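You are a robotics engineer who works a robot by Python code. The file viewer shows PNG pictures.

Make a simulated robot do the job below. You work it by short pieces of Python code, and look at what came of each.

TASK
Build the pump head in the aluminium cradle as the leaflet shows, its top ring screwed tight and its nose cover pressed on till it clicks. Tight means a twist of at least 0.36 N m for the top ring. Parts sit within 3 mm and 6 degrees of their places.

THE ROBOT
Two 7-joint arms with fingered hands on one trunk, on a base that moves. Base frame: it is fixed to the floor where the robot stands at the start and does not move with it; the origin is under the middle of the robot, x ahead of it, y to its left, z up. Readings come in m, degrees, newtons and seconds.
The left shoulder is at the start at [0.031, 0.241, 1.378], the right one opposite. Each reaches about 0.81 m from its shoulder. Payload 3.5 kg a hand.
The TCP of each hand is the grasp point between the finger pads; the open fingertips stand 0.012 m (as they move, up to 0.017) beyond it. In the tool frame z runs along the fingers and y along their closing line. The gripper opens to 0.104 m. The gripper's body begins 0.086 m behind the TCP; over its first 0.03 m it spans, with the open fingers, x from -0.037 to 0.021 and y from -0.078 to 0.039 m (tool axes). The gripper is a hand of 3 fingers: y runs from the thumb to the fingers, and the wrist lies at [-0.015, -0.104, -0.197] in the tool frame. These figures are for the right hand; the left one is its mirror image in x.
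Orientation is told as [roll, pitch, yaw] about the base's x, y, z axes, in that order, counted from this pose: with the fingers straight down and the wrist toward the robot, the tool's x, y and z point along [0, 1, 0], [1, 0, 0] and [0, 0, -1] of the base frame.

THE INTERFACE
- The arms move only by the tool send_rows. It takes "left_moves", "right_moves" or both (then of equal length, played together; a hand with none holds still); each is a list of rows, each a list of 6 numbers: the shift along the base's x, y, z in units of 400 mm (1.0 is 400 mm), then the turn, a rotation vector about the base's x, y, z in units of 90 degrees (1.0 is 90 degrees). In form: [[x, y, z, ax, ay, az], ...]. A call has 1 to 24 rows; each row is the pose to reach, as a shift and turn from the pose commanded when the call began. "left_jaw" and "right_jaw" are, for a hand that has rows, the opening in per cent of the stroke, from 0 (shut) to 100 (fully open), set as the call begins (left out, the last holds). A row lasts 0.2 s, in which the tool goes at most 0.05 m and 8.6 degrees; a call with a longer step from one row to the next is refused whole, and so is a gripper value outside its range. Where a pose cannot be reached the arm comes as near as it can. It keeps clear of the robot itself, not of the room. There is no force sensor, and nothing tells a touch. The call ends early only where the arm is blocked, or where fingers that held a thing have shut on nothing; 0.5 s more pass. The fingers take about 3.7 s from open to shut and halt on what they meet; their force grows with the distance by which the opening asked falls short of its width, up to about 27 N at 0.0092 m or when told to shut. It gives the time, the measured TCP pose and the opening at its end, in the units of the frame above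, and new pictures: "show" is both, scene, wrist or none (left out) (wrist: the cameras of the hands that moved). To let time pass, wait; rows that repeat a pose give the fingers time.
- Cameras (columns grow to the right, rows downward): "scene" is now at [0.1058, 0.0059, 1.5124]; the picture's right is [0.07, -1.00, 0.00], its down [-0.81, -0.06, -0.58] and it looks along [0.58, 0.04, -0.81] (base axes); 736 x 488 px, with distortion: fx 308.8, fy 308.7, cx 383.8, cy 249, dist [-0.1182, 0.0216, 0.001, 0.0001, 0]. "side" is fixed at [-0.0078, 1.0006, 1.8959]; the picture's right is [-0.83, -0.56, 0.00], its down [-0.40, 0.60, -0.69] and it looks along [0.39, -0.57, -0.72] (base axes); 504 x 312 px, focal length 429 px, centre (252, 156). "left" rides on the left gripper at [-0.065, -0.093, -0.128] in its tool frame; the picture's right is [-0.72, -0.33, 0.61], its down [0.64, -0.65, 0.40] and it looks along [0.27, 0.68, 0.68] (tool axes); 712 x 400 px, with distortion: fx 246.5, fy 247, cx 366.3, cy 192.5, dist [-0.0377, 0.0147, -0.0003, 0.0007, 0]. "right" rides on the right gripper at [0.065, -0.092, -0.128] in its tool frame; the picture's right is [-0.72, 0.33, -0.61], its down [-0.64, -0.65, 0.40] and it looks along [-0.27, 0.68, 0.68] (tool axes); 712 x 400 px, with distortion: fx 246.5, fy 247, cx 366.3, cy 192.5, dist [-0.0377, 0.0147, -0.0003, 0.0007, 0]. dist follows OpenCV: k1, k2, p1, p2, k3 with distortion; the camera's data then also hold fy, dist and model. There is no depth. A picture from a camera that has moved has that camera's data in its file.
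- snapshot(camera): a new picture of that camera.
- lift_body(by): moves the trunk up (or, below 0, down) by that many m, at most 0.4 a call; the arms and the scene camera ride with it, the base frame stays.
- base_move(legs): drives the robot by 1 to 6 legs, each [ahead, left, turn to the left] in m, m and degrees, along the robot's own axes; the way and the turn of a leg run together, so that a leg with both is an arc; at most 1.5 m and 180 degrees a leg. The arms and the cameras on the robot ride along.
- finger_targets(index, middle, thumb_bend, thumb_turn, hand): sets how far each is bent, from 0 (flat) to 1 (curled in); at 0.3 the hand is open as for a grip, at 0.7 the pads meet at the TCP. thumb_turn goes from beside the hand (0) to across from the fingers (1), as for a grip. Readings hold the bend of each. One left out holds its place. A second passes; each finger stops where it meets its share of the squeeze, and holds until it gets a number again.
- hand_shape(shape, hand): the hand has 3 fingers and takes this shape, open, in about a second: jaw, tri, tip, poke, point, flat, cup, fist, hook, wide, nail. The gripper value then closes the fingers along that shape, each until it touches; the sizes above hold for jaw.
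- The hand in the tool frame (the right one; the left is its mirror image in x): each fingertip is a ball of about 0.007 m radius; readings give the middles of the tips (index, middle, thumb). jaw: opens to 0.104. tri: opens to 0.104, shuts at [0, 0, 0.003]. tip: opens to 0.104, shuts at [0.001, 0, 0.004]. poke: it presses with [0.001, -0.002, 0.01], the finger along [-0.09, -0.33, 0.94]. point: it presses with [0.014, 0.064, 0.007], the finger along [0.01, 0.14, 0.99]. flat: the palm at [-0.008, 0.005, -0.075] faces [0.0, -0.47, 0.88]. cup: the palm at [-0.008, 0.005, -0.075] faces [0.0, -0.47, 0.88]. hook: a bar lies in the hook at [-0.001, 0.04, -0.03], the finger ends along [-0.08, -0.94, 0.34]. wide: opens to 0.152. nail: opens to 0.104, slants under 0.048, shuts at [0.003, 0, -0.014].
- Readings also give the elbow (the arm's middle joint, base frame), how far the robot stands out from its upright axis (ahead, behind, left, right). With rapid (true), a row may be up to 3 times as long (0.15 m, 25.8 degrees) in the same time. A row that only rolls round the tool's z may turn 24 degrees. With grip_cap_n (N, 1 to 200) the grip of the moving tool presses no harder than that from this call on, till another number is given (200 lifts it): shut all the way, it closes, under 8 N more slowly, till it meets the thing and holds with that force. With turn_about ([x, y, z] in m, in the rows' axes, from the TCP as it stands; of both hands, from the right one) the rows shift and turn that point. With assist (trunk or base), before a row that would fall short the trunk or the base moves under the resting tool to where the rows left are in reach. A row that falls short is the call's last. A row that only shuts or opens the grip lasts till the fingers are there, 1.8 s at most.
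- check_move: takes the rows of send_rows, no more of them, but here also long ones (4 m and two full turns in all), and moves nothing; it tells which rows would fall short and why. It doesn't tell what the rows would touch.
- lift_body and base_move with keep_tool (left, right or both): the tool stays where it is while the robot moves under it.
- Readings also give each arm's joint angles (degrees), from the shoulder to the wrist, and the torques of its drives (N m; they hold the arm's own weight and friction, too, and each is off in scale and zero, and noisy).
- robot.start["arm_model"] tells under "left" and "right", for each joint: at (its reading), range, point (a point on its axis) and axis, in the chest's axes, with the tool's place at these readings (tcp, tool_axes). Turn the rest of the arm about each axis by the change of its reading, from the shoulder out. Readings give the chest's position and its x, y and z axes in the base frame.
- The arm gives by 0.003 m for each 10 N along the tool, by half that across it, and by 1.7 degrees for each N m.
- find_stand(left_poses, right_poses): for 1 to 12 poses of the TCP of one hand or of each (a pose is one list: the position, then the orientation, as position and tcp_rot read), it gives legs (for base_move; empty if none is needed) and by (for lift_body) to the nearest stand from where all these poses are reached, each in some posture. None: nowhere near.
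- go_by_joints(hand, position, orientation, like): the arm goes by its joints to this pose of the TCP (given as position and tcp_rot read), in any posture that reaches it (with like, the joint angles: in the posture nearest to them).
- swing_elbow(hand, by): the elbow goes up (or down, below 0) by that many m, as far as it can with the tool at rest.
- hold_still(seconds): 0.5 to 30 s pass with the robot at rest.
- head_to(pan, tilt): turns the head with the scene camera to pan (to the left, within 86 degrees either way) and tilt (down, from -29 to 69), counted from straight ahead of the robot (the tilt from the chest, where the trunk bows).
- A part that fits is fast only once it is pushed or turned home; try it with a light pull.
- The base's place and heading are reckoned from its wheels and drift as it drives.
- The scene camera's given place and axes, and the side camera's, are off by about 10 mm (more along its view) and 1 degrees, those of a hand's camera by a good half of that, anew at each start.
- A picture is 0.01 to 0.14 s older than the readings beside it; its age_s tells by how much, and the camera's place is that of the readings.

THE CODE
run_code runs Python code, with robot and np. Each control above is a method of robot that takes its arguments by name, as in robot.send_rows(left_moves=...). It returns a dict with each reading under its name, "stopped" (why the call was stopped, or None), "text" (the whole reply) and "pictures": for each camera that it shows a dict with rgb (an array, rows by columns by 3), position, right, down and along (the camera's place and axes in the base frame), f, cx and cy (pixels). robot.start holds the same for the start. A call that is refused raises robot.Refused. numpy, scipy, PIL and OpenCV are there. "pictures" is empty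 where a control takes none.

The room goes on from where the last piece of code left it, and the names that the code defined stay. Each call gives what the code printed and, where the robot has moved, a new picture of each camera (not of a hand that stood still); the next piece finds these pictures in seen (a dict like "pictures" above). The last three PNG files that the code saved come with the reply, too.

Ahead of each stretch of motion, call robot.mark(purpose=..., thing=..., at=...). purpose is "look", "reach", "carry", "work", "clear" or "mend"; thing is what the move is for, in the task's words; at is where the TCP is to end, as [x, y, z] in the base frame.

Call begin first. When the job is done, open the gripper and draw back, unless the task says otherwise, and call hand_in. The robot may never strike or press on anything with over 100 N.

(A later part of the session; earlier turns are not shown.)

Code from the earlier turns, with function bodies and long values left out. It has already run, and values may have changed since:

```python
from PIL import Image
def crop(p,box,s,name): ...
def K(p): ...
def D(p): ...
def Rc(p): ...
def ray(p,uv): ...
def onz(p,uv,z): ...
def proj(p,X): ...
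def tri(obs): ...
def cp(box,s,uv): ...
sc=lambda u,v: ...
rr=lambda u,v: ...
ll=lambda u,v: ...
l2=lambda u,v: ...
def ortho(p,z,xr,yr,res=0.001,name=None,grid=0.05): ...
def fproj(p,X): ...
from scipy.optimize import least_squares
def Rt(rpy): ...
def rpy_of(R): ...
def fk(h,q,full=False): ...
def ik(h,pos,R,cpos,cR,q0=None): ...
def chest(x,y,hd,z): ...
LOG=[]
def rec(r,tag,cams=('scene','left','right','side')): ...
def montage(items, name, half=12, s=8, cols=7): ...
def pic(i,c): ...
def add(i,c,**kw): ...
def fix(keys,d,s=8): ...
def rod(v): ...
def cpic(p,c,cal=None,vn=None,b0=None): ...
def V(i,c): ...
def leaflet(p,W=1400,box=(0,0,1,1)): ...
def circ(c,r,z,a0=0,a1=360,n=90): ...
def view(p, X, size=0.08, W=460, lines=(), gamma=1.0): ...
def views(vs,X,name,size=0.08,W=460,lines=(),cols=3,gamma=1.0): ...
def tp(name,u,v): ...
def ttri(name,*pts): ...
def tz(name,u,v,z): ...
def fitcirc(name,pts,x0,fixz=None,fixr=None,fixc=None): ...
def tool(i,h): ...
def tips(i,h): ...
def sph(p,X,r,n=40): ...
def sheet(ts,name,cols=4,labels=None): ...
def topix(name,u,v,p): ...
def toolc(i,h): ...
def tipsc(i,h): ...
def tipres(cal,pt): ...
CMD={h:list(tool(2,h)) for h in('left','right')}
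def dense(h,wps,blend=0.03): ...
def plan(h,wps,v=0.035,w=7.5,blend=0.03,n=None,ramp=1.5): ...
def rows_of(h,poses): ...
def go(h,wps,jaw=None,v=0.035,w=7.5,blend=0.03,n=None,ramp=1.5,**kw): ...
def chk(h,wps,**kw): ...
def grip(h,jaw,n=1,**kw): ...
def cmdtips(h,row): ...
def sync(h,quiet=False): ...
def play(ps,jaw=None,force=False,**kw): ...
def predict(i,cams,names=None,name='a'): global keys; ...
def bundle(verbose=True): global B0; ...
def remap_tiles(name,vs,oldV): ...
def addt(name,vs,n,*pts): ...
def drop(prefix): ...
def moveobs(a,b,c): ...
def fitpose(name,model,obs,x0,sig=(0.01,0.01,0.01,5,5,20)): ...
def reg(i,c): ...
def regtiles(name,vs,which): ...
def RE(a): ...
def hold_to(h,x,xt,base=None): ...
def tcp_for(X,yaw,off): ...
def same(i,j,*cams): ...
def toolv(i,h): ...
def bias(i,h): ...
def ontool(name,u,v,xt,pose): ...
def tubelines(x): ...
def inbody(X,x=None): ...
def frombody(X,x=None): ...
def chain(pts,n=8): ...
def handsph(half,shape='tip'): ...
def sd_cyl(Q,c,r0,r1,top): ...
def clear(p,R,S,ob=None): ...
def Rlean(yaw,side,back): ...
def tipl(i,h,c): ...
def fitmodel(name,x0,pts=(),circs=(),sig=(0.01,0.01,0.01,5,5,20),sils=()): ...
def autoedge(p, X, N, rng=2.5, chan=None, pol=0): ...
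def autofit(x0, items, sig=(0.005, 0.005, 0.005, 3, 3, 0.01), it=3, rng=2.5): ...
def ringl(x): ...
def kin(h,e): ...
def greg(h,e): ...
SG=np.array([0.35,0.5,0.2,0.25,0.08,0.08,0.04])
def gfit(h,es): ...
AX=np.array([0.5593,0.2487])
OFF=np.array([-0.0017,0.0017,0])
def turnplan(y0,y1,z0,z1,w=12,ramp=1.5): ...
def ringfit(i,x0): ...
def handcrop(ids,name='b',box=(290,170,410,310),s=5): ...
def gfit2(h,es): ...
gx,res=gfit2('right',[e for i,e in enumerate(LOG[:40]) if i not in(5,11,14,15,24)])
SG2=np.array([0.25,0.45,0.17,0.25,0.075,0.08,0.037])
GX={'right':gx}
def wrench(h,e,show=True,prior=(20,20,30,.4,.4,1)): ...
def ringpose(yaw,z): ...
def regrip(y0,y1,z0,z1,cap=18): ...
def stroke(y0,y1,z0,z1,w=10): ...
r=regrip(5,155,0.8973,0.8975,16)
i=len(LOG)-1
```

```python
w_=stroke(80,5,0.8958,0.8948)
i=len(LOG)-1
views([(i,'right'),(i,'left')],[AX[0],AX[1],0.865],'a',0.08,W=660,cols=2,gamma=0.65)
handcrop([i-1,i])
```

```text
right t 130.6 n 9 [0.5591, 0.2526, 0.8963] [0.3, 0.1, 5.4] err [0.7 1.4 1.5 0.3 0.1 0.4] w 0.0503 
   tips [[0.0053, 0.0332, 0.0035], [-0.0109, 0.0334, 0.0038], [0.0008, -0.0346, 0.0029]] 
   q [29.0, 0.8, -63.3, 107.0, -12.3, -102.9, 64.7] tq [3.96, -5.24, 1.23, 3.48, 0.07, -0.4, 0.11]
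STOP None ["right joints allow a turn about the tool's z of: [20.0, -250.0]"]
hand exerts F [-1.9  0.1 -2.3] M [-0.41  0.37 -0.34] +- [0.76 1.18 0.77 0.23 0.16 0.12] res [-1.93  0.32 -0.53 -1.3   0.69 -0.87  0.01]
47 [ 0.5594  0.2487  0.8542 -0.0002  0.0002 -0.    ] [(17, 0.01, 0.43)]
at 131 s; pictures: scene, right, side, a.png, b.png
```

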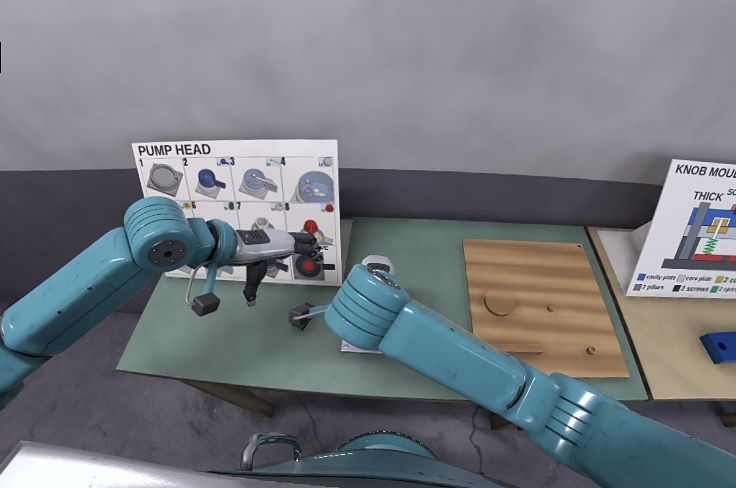

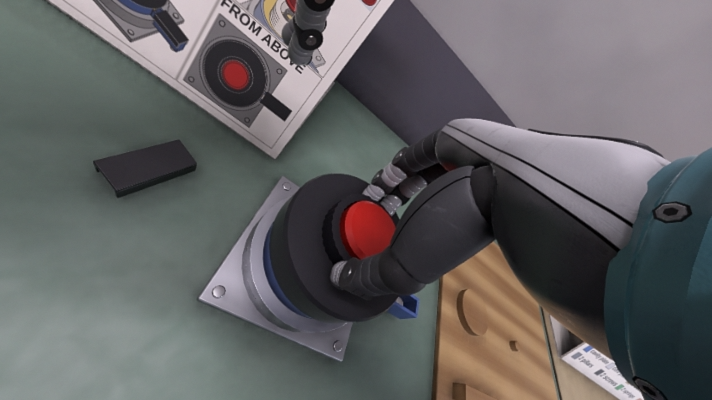

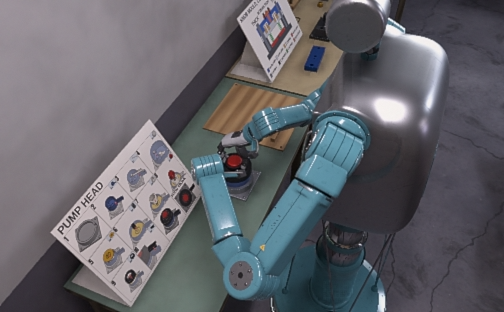

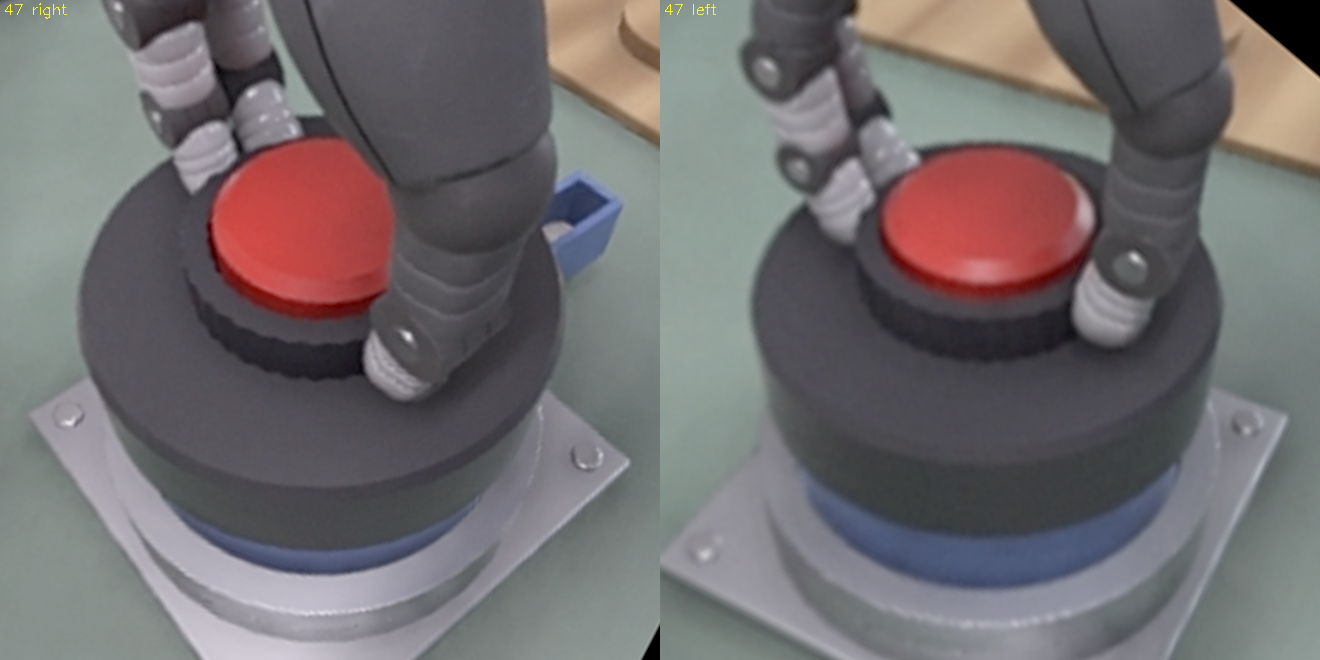

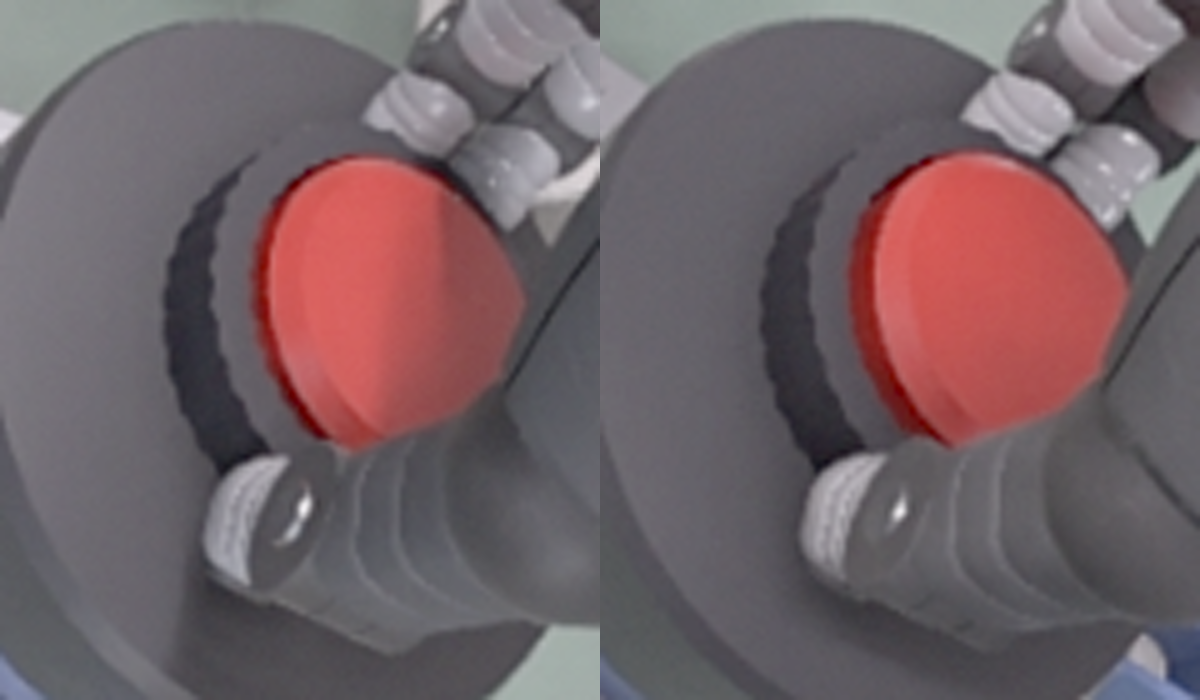

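```python
def regrip(y0,y1,z0,z1,cap=18):
    robot.mark(purpose='reach',thing='top ring',at=ringpose(y1,z1)[0].tolist())
    r=grip('right',71,quiet=True); print('w',r['right_grip_width'])
    r=play({'right':turnplan(y0,y1,z0+0.003,z1,w=15,ramp=2)})
    wrench('right',r); e=rec(r,'free'); i=len(LOG)-1; same(i,6,'scene');same(i,10,'left'); print('free ring',*ringfit(i,[AX[0],AX[1],0.854,0,0,0]))
    r=grip('right',30,grip_cap_n=cap); wrench('right',r); e=rec(r,'regrip'); i+=1; same(i,6,'scene');same(i,10,'left'); return r
r=regrip(5,155,0.8948,0.896,16)
w_=stroke(155,80,0.8953,0.8945)
i=len(LOG)-1
views([(i,'right'),(i,'left')],[AX[0],AX[1],0.865],'a',0.08,W=660,cols=2,gamma=0.65)
handcrop([i-1,i])
```

```text
STOP None ["right joints allow a turn about the tool's z of: [20.0, -250.0]"]
w 0.0757
right t 133.0 n 12 [0.559, 0.2498, 0.8983] [-0.4, -0.2, 24.1] err [   0.3    2.9    2.3    0.2   -0.5 -130.9] w 0.0713 
   tips [[0.0065, 0.0439, 0.0037], [-0.0112, 0.0432, 0.0035], [-0.0006, -0.0437, 0.0028]] 
   q [30.9, 7.5, -63.7, 111.8, -2.3, -93.5, 51.9] tq [5.56, -4.67, 2.33, 5.23, -0.56, 0.52, 0.13]
STOP stopped in row 3 (right hand): the held thing left the tool; the commanded pose is now the measured one ["right joints allow a turn about the tool's z of: [40.0, -230.0]", 'stopped in row 3 (right hand): the held thing left the tool; the commanded pose is now the measured one']
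hand exerts F [-0.4 -0.9  2. ] M [0.12 0.17 0.08] +- [0.78 1.17 0.79 0.23 0.16 0.11] res [ 0.2  -0.33  0.29  0.62  0.09  0.03  0.03]
free ring [ 0.5594  0.2487  0.8542 -0.0002  0.0002  0.    ] [(17, 0.01, 0.38)]
right t 134.3 n 1 [0.5589, 0.25, 0.8983] [-0.4, -0.2, 24.2] err [-0.1  0.2  0.  -0.  -0.   0.1] w 0.0507 
   tips [[0.0063, 0.0328, 0.0044], [-0.0119, 0.0331, 0.0039], [0.0002, -0.0332, 0.0031]] 
   q [30.9, 7.6, -63.6, 111.9, -2.2, -93.4, 51.8] tq [5.69, -3.92, 2.04, 4.75, -0.68, 0.52, 0.14]
STOP None ["right joints allow a turn about the tool's z of: [40.0, -230.0]"]
hand exerts F [-0.1 -0.2  0.1] M [ 0.08 -0.02 -0.01] +- [0.78 1.17 0.79 0.23 0.16 0.11] res [ 0.39  0.21 -0.07  0.09 -0.01  0.03  0.04]
Traceback (most recent call last):
  File "code90", line 9, in <module>
    w_=stroke(155,80,0.8953,0.8945)
  File "code88", line 13, in stroke
    r=play({'right':turnplan(y0,y1,z0,z1,w=w)}); w_=wrench('right',r)
  File "code19", line 23, in play
    return _play(ps,jaw,**kw)
  File "code16", line 34, in play
    r=robot.send_rows(**a,**kw); cur=r
Refused: row 1 steps farther than a row can; nothing moved
at 134 s; pictures: scene, right, side
```

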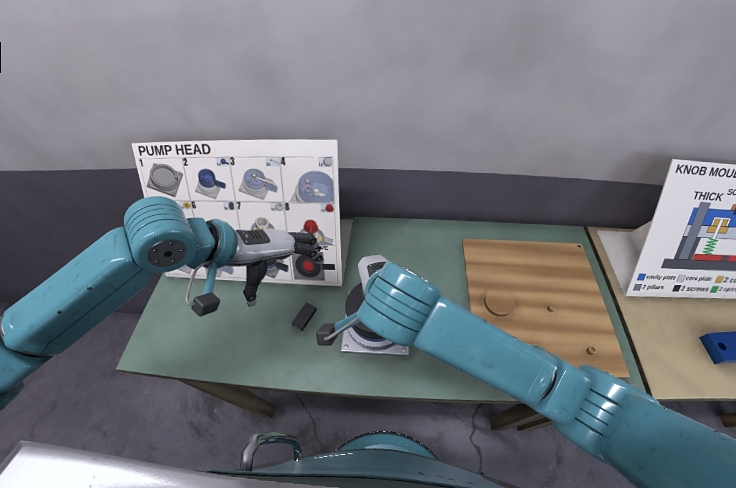

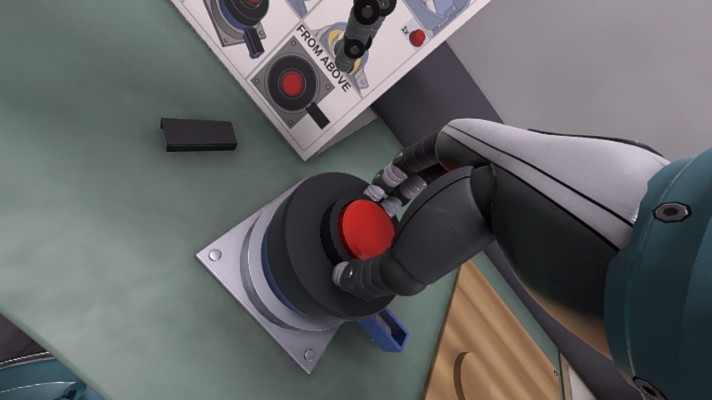

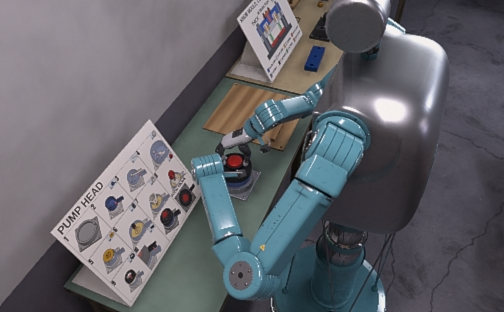

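```python
CMD['right'][1]=Rt([-0.35,-0.2,24.1]); sync('right')
def regrip(y0,y1,z0,z1,cap=18):
    robot.mark(purpose='reach',thing='top ring',at=ringpose(y1,z1)[0].tolist())
    ps=[ringpose(y0,z0+0.003*(k+1)/5) for k in range(5)]+turnplan(y0,y1,z0+0.003,z1,w=15,ramp=2)
    r=play({'right':ps},{'right':70})
    while r['stopped']:
        if 'held thing' not in r['stopped']: raise Exception(r['stopped'])
        sync('right'); r=play({'right':turnplan(rpy_of(CMD['right'][1])[2],y1,CMD['right'][0][2],z1,w=15,ramp=2)},{'right':70})
    wrench('right',r); e=rec(r,'free'); i=len(LOG)-1; same(i,6,'scene');same(i,10,'left'); print('free ring',*ringfit(i,[AX[0],AX[1],0.854,0,0,0]))
    r=grip('right',30,grip_cap_n=cap); wrench('right',r); e=rec(r,'regrip'); i+=1; same(i,6,'scene');same(i,10,'left'); return r
z=CMD['right'][0][2]
w_=stroke(24,2,z-0.0003,z-0.0012)
i=len(LOG)-1; handcrop([i-1,i])
```

```text
sync right [ 0.1  0.3 -0.9] [0.5591 0.2501 0.8974]
right t 135.6 n 4 [0.5588, 0.2511, 0.8966] [0.2, -0.3, 2.3] err [ 0.3 -0.2  0.4  0.2 -0.3  0.3] w 0.0503 
   tips [[0.0063, 0.0328, 0.0044], [-0.0108, 0.033, 0.0033], [-0.0013, -0.0331, 0.0031]] 
   q [27.7, -0.8, -62.7, 106.3, -15.6, -104.3, 65.7] tq [4.2, -5.9, 0.81, 4.09, 0.23, -0.07, 0.13]
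STOP None ["right joints allow a turn about the tool's z of: [20.0, -250.0]"]
hand exerts F [-2.5  0.2 -1.9] M [-0.09  0.28 -0.14] +- [0.76 1.18 0.77 0.23 0.16 0.13] res [-1.38  0.1  -0.83 -0.65  0.83 -0.5   0.03]
50 [ 0.5594  0.2488  0.8528 -0.0002  0.0003  0.    ] [(17, 0.13, 0.53)]
at 136 s; pictures: scene, right, side, b.png
```

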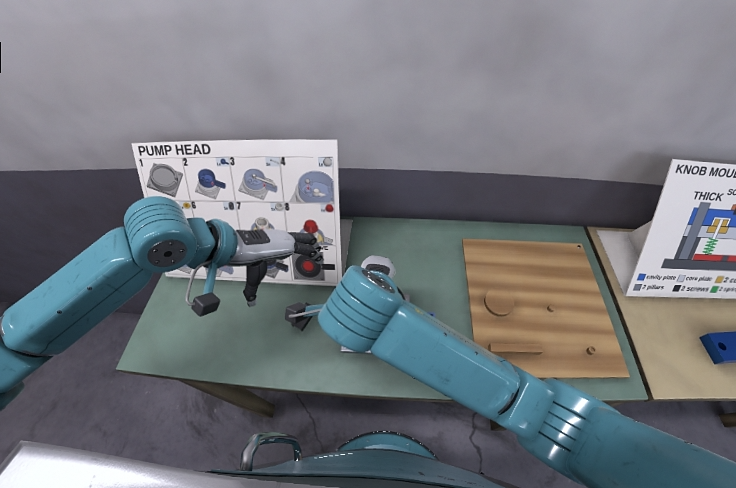

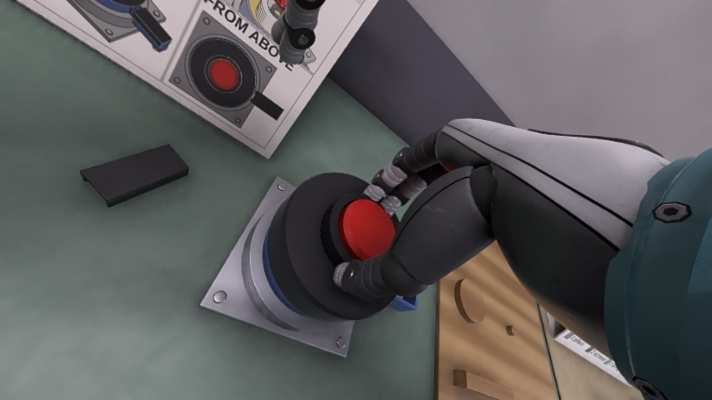

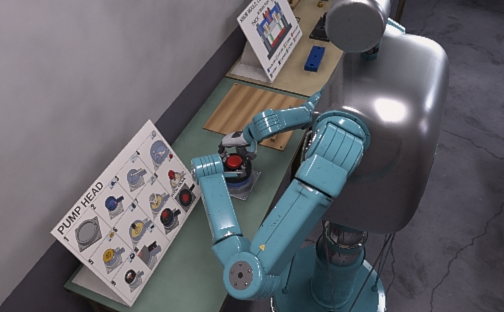

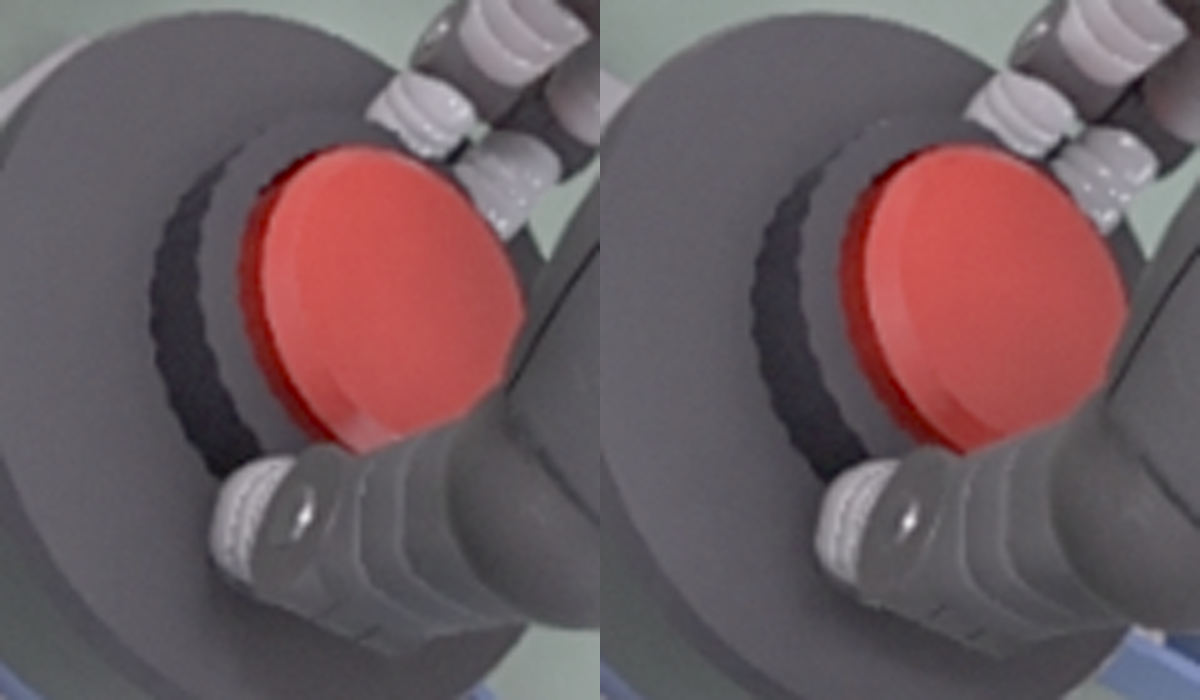

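```python
r=regrip(2,155,0.8962,0.8955,16)
w_=stroke(155,80,0.895,0.8941)
i=len(LOG)-1
views([(i,'right'),(i,'left')],[AX[0],AX[1],0.865],'a',0.08,W=660,cols=2,gamma=0.65)
handcrop([i-1,i])
```

```text
right t 140.5 n 18 [0.5578, 0.2464, 0.8962] [-0.3, -0.2, 155.2] err [-0.9 -0.5  0.7  0.4  0.1  0.2] w 0.0738 
   tips [[0.0056, 0.0445, 0.0039], [-0.0115, 0.0435, 0.0037], [-0.0002, -0.0451, 0.0033]] 
   q [61.2, 5.7, -71.5, 69.7, 91.0, -88.1, -87.1] tq [8.23, -2.24, 2.34, 2.8, 0.46, -0.49, 0.01]
STOP None ["right joints allow a turn about the tool's z of: [170.0, -100.0]"]
hand exerts F [-0.7 -0.6 -2.3] M [-0.31 -0.02  0.34] +- [1.06 1.12 0.69 0.21 0.25 0.15] res [-0.64  0.22 -1.46 -0.32 -0.27 -0.57 -0.09]
free ring [ 0.5594  0.2488  0.8527 -0.0002  0.0003 -0.    ] [(17, 0.06, 0.4)]
right t 141.9 n 1 [0.558, 0.2459, 0.8966] [0.1, -0.2, 155.1] err [-0.7 -1.   1.1 -0.   0.2  0.1] w 0.0495 
   tips [[0.0067, 0.0311, 0.0039], [-0.0109, 0.0316, 0.0046], [0.0005, -0.0335, 0.0035]] 
   q [61.3, 5.6, -71.5, 69.5, 91.1, -88.4, -87.0] tq [7.81, -2.48, 3.07, 2.47, 0.05, 0.16, 0.0]
STOP None ["right joints allow a turn about the tool's z of: [170.0, -100.0]"]
hand exerts F [ 1.1  1.5 -3.9] M [-0.2  -0.02  0.13] +- [1.06 1.12 0.69 0.22 0.25 0.15] res [-1.28  0.04 -0.55 -0.68 -0.62  0.15 -0.1 ]
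right t 144.2 n 9 [0.5552, 0.2505, 0.8963] [0.0, -0.4, 81.4] err [-1.9  2.4  2.2  0.4 -0.1  1.4] w 0.0487 
   tips [[0.0068, 0.0299, 0.0041], [-0.01, 0.0345, 0.0039], [-0.0049, -0.0344, 0.003]] 
   q [45.6, 21.6, -67.2, 107.0, 46.3, -64.2, 0.4] tq [6.81, 4.66, 3.95, 1.5, -1.54, -0.61, 0.48]
STOP None ["right joints allow a turn about the tool's z of: [100.0, -170.0]"]
hand exerts F [ 2.7 -5.3 -2.5] M [-0.25 -0.3  -0.98] +- [0.87 1.12 0.75 0.22 0.18 0.12] res [-0.01  4.4   0.45 -2.79 -1.3  -1.45  0.37]
53 [ 0.5594  0.2488  0.8553 -0.0003  0.0004  0.    ] [(15, 0.12, 0.93)]
at 144 s; pictures: scene, right, side, a.png, b.png
```

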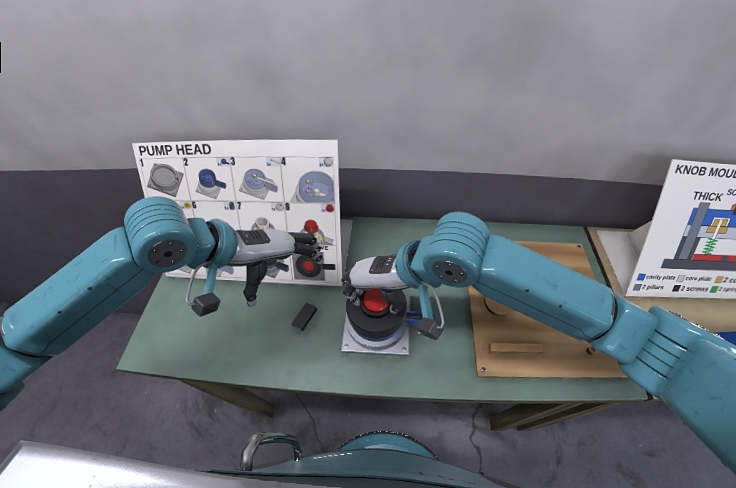

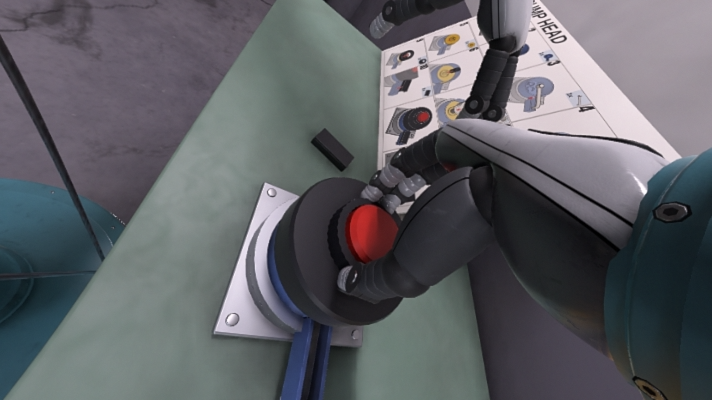

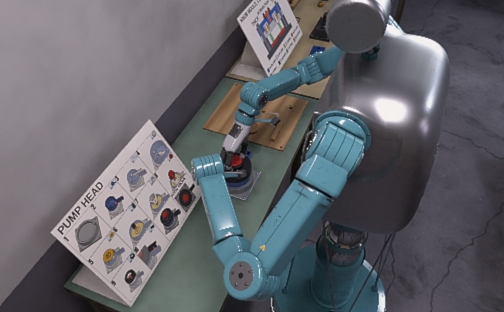

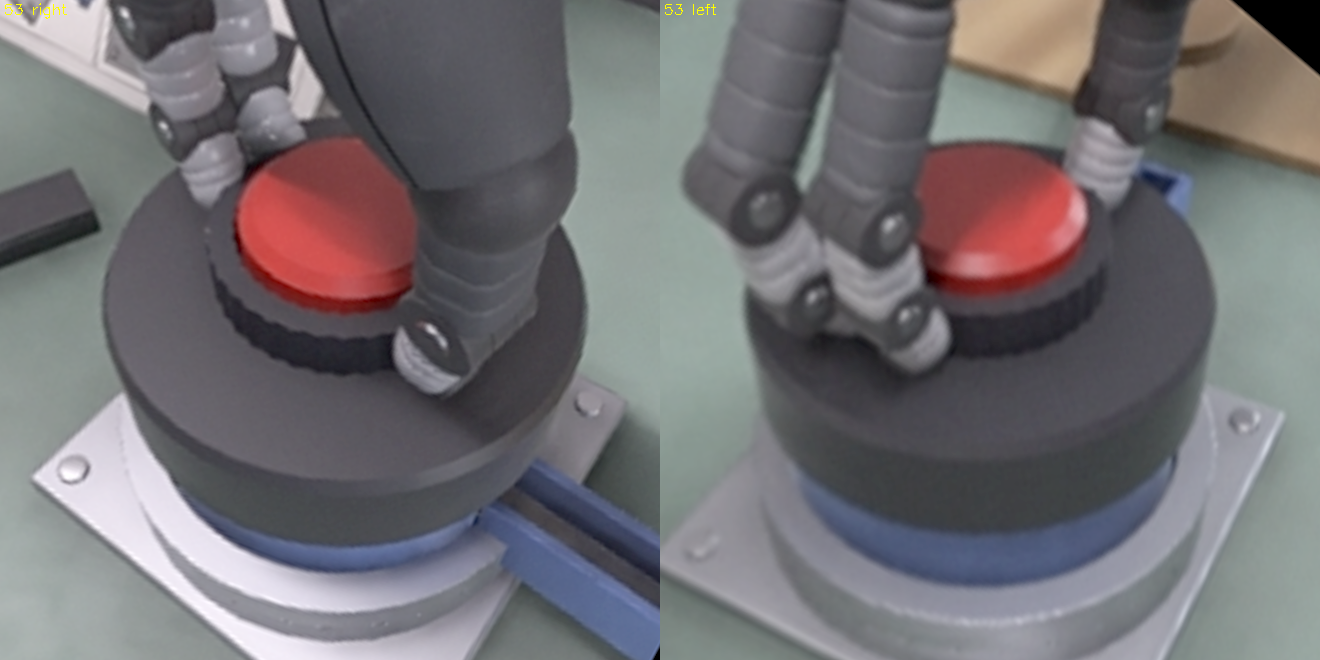

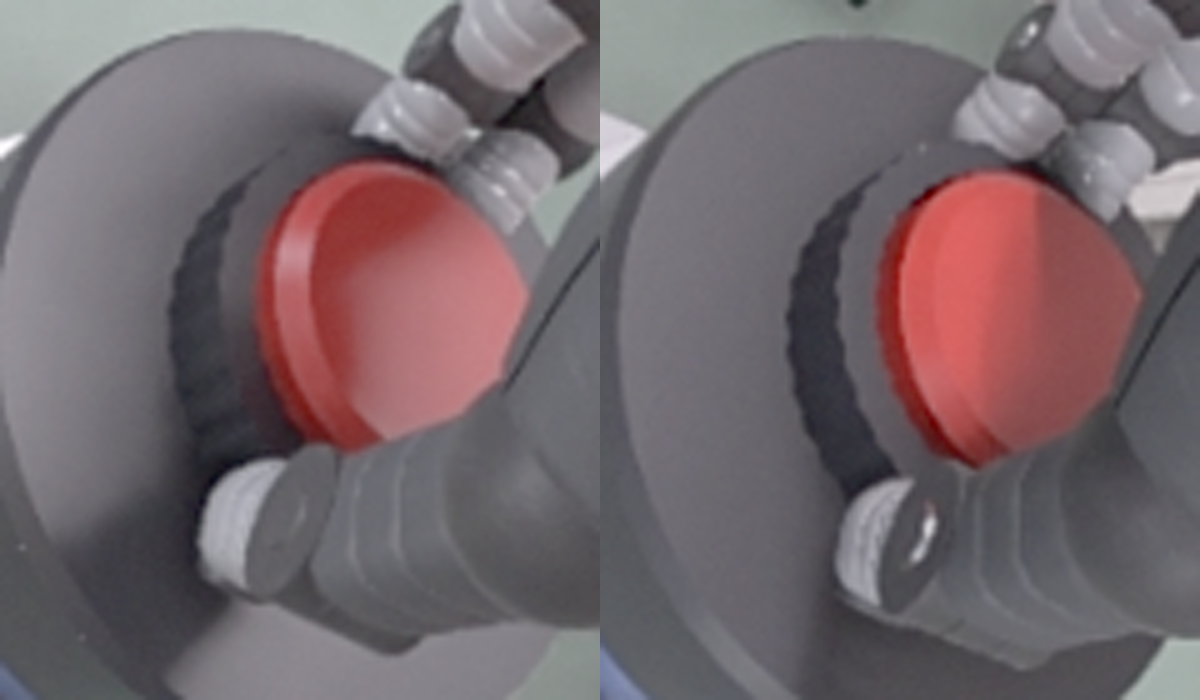

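```python
VS=[(2,'left'),(10,'left'),(13,'right'),(23,'right'),(18,'right'),(35,'right')]
views(VS,[0.53,0.402,0.808],'a',0.04,gamma=0.55)
VSb=[(50,'right'),(14,'right'),(53,'right'),(53,'scene'),(53,'left'),(47,'right')]
views(VSb,[0.53,0.402,0.808],'b',0.04,gamma=0.55)
Image.fromarray(np.vstack([np.hstack([leaflet(V(18,'right'),700,(0.25,0.67,0.5,1)),leaflet(V(3,'left'),700,(0.25,0.67,0.5,1))]),np.hstack([leaflet(V(20,'right'),700,(0.5,0.67,0.75,1)),leaflet(V(50,'right'),700,(0.74,0.67,0.99,1))])])).save('c.png')
```

```text
at 144 s; pictures: a.png, b.png, c.png
```

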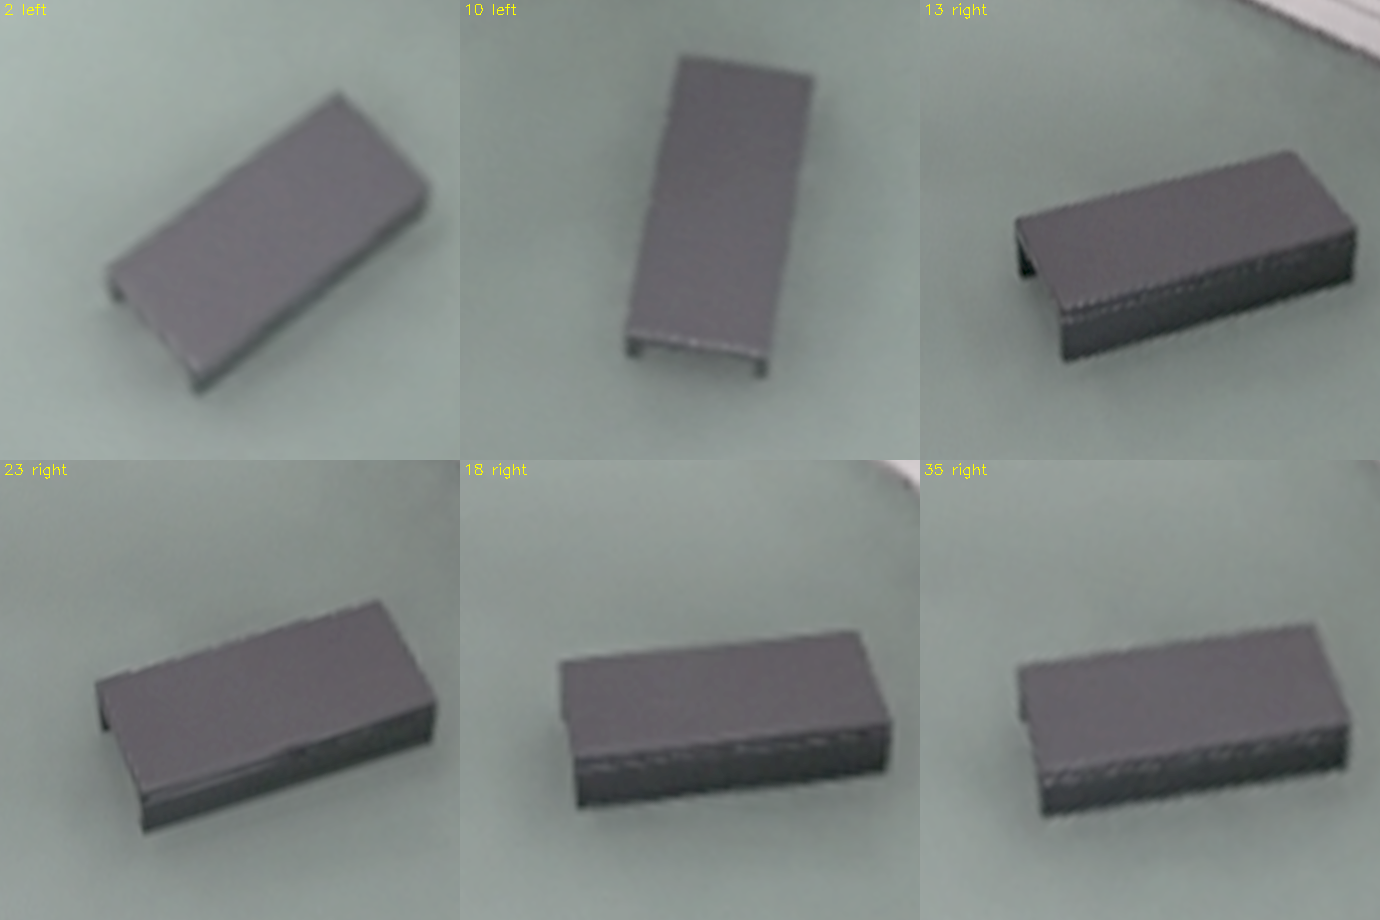

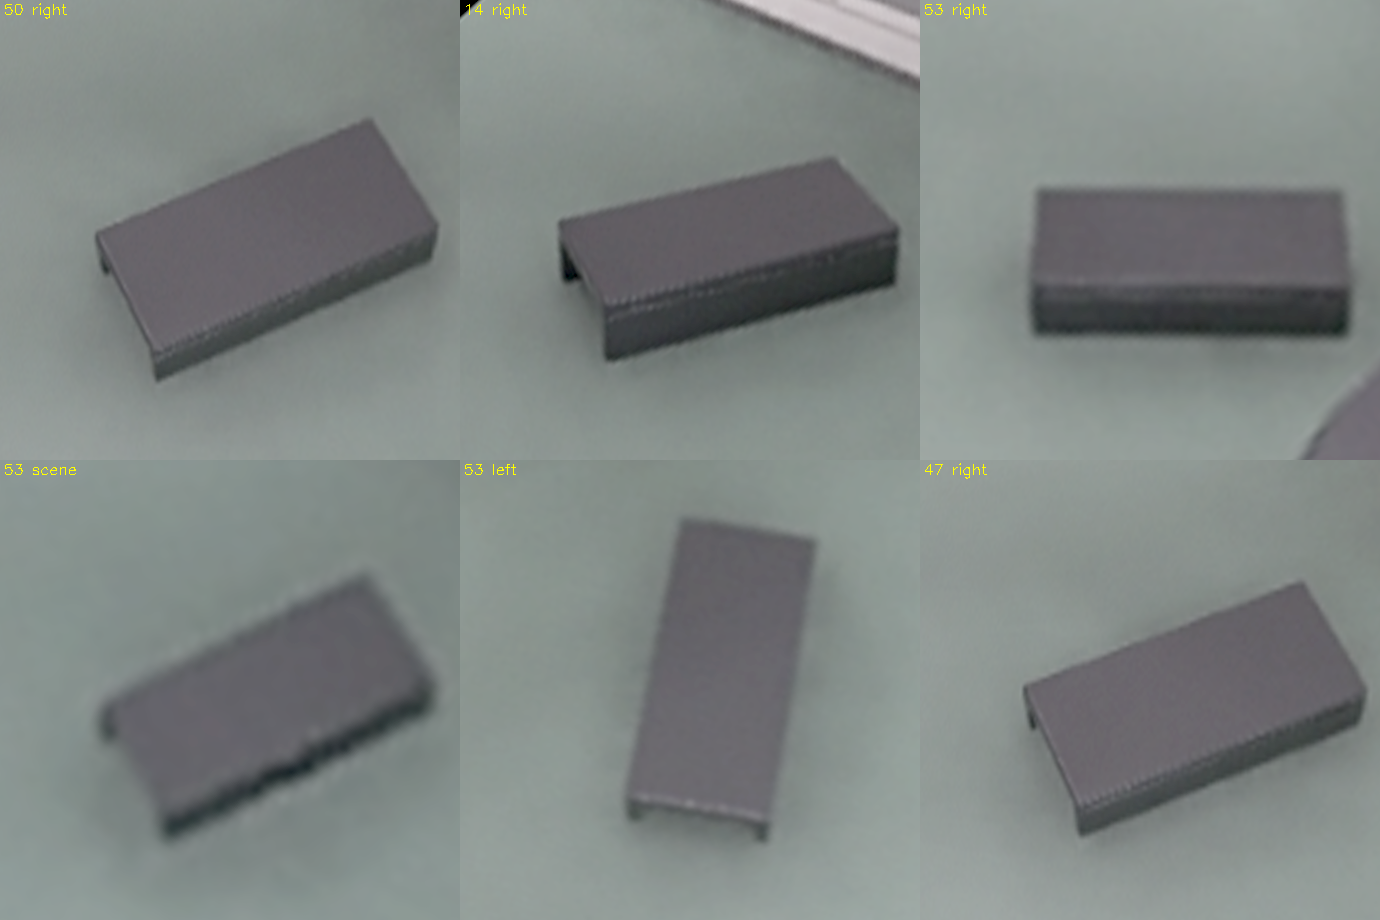

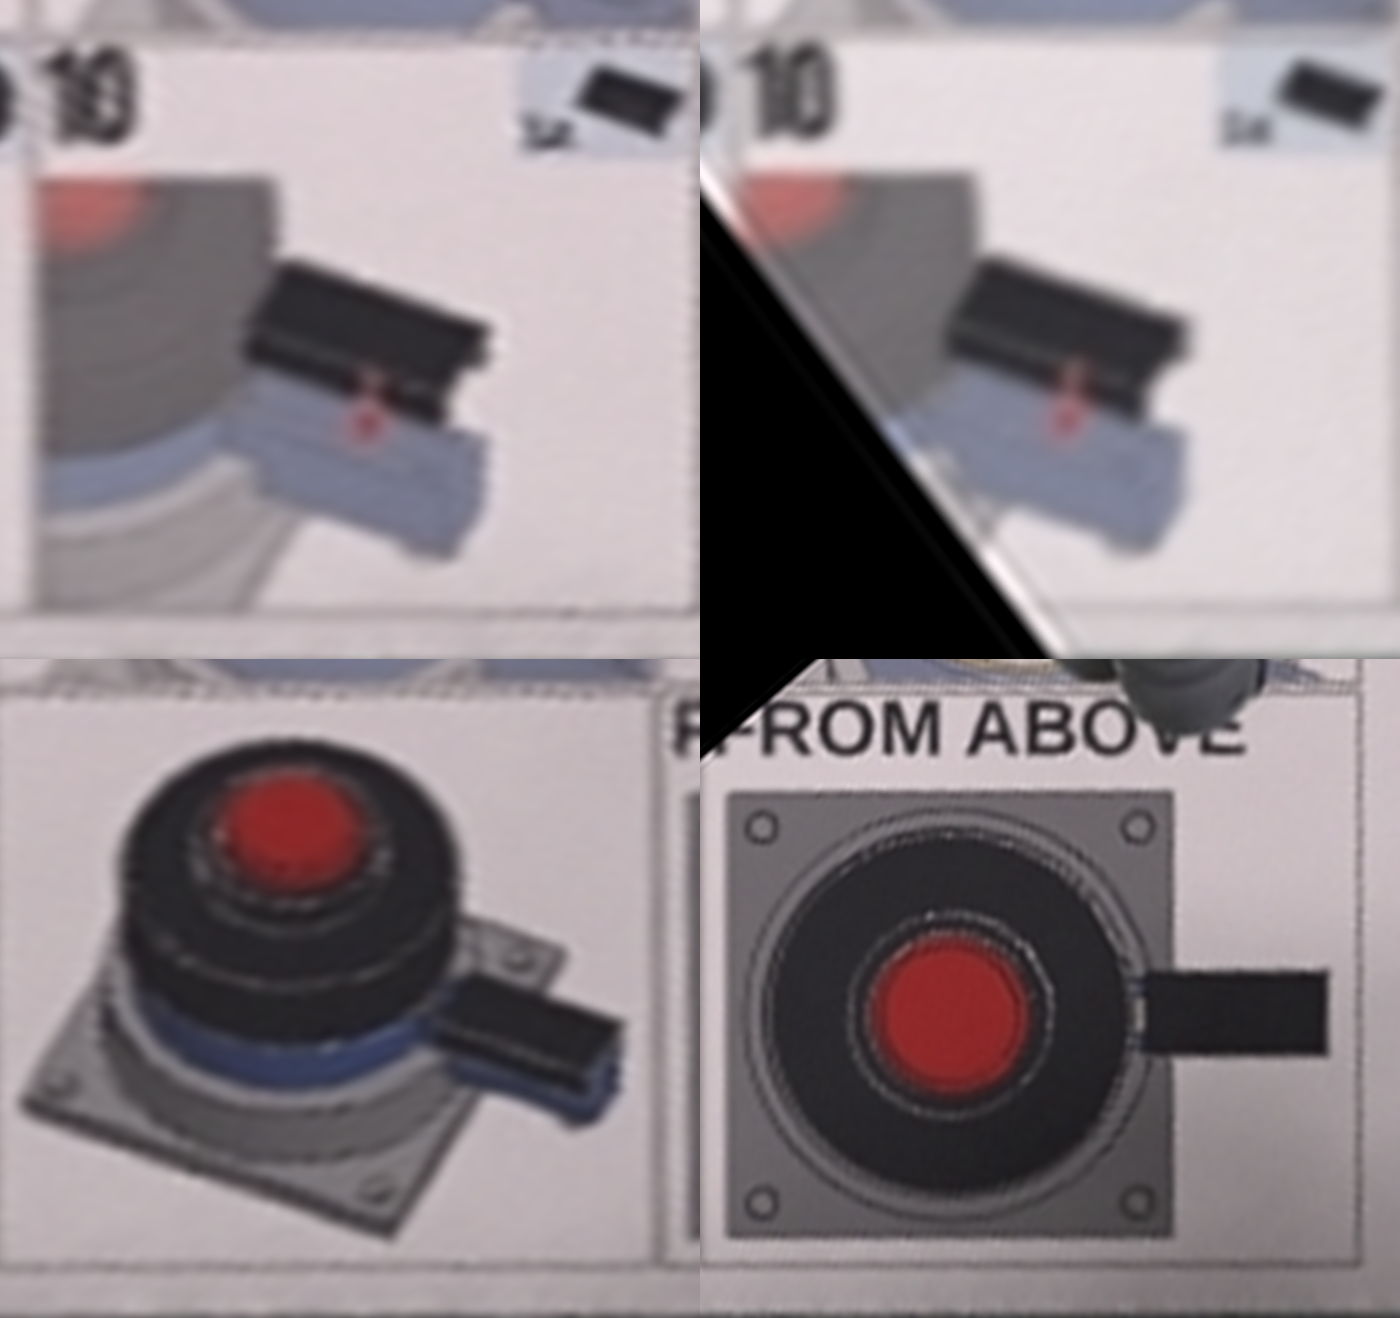

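```python
cs={}
for n,pts in dict(A=[(105,271),(624,332),(1015,219),(96,681),(558,661),(1017,665)],B=[(339,89),(679,54),(1293,149),(381,599),(859,629),(1315,622)],C=[(432,186),(816,76),(1357,224),(438,700),(893,716),(1352,717)],D=[(193,372),(772,354),(1061,309),(140,793),(575,758),(1040,770)],Db=[(197,397),(767,378),(1063,362),(144,834),(578,809),(1042,817)],Cb=[(1353,279),(431,741),(887,770),(1347,767),(424,212)]).items():
    cs[n],e_=ttri('a',*pts); print(n,cs[n],e_)
CC=np.mean([cs[k] for k in 'ABCD'],0); d=cs['B']+cs['C']-cs['A']-cs['D']; CA=np.degrees(np.arctan2(d[1],d[0])); print(CC,CA,np.linalg.norm(d)/2,np.linalg.norm(cs['A']+cs['B']-cs['C']-cs['D'])/2)
yc=CA+90; tc=tcp_for([CC[0],CC[1],0.815],yc,[-0.001,0,0]); p0=CMD['right'][0]
chk('right',[(p0+[0,0,0.05],None),(tc+[0,0,0.125],yc),(tc,yc)])
Rl=Rt([0,0,-70]); hold=frombody([-0.043,0,0.061])-Rl@[-0.014,0.064,0.007]; print(hold)
chk('left',[([0.51,0.56,0.94],-55)]); chk('left',[([0.51,0.56,0.94],-55),(hold+[0,0,0.04],-70),(hold,-70)])
```

```text
A [0.5101 0.4136 0.8117] [0.0004, 0.0005, 0.0001, 0.0001, 0.0001, 0.0001]
B [0.5624 0.4022 0.8115] [0.0002, 0.0002, 0.0004, 0.0002, 0.0002, 0.0003]
C [0.5564 0.3781 0.8129] [0.0004, 0.0002, 0.0002, 0.0003, 0.0004, 0.0003]
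D [0.5049 0.3898 0.8116] [0.0006, 0.0008, 0.0003, 0.0002, 0.0004, 0.0001]
Db [0.5047 0.3897 0.7997] [0.0002, 0.0003, 0.0004, 0.0002, 0.0003, 0.0001]
Cb [0.5568 0.3782 0.8002] [0.0001, 0.0001, 0.0002, 0.0002, 0.0003]
[0.5334 0.3959 0.8119] -12.623840059637446 0.05315305996785225 0.024623969577919368
11 every row is in reach
right fingertips at the last pose, as now bent (base frame): [[0.532, 0.427, 0.811], [0.55, 0.427, 0.811], [0.53, 0.362, 0.812]]
[0.543  0.3577 0.8892]
7 every row is in reach
left fingertips at the last pose, as now bent (base frame): [[0.543, 0.504, 0.943], [0.558, 0.512, 0.941], [0.472, 0.615, 0.942]]
13 every row is in reach
left fingertips at the last pose, as now bent (base frame): [[0.56, 0.295, 0.892], [0.577, 0.299, 0.89], [0.52, 0.421, 0.891]]
at 144 s; pictures: scene, side
```

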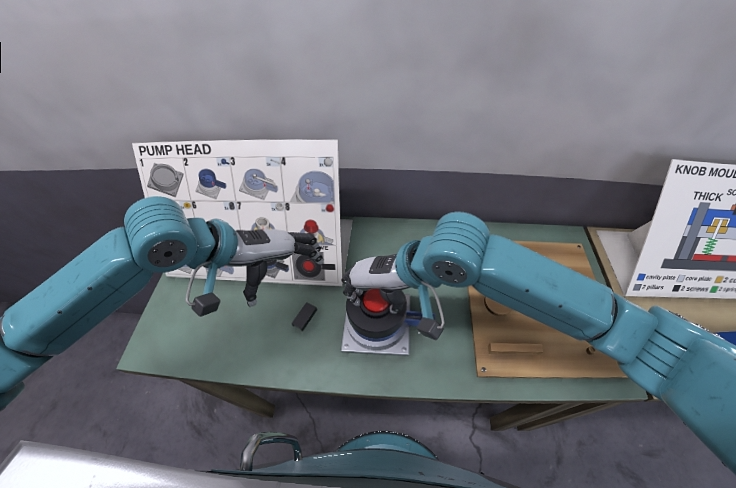

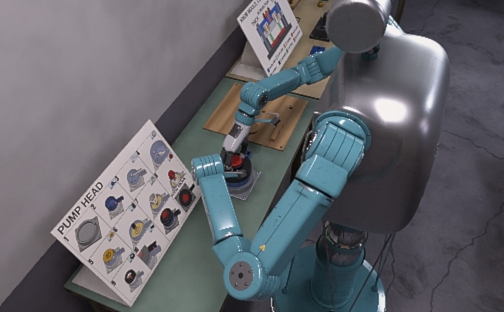

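```python
robot.mark(purpose='clear',thing='top ring',at=(p0+[0,0,0.045]).tolist())
pl=plan('left',[([0.51,0.56,0.94],-55)])
r=play({'left':pl,'right':[tuple(CMD['right'])]*len(pl)},{'right':72})
assert not r['stopped'] and r['right_grip_width']>0.066
tc=tcp_for([CC[0],CC[1],0.8118],yc,[-0.001,0,0])
robot.mark(purpose='reach',thing='nose cover',at=tc.tolist())
r=go('right',[(p0+[0,0,0.045],None),(tc+[0,-0.004,0.125],yc),(tc+[0,0,0.022],yc)],jaw=38,v=0.028,blend=0.022,ramp=2)
e=rec(r,'overcover'); i=len(LOG)-1; print(i)
predict(-1,['right','left','scene'],['cNL','cNR','cFL','lBR','lBL'],name='b')
def boxl(x):
    T=lambda Q:np.array(Q)@RE(x[3:]).T+x[:3]; a,b=0.0266,0.0123
    return [T([(-a,-b,0),(a,-b,0),(a,b,0),(-a,b,0),(-a,-b,0)])]
XC=np.r_[CC,0,0,CA]
sheet([view(V(i,'right'),CC,0.045,600,boxl(XC),0.7),view(V(i,'scene'),frombody([0.02,0,0.03]),0.1,600,[],0.8)],'a',2)
```

```text
left t 146.2 n 7 [0.51, 0.5611, 0.941] [0.0, -0.3, -54.5] err [ 0.   1.1  1.  -0.2 -0.2  0.5] w 0.1184 
   tips [[-0.0063, 0.0649, -0.0025], [0.011, 0.0667, 0.0002], [0.0002, -0.0674, -0.002]] 
   q [14.4, 73.3, -22.0, 106.4, 99.9, -58.1, -52.7] tq [6.6, 10.63, 6.64, 1.43, 0.71, 0.45, 0.04]
right t 146.2 n 7 [0.558, 0.2482, 0.8956] [-0.2, -0.4, 80.0] err [ 0.9  0.1  1.5  0.4 -0.3 -0. ] w 0.0771 
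   tips [[0.0058, 0.0419, 0.0044], [-0.0112, 0.0482, 0.0038], [0.0005, -0.0437, 0.0031]] 
   q [45.3, 21.8, -67.0, 107.3, 45.2, -64.4, 1.6] tq [5.85, -1.03, 2.66, 2.84, 0.07, 0.28, 0.07]
STOP None ["left joints allow a turn about the tool's z of: [150.0, -120.0]", "right joints allow a turn about the tool's z of: [100.0, -170.0]"]
right t 148.9 n 12 [0.5346, 0.4081, 0.8961] [-0.1, 0.1, 77.7] err [ 2.1 11.9 62.3 -0.1 -0.1  0.3] w 0.0472 
   tips [[0.0059, 0.0304, 0.0037], [-0.0106, 0.0341, 0.004], [-0.001, -0.0295, 0.0015]] 
   q [61.2, -5.6, -84.9, 78.8, 44.5, -55.8, 18.5] tq [6.23, -4.55, 2.47, 3.18, 0.19, 0.35, 0.14]
STOP stopped in row 12 (right hand): the arm was blocked; the commanded pose is now the measured one ["right joints allow a turn about the tool's z of: [60.0, -60.0]", 'stopped in row 12 (right hand): the arm was blocked; the commanded pose is now the measured one']
54
at 149 s; pictures: scene, right, left, side, b.png, a.png
```

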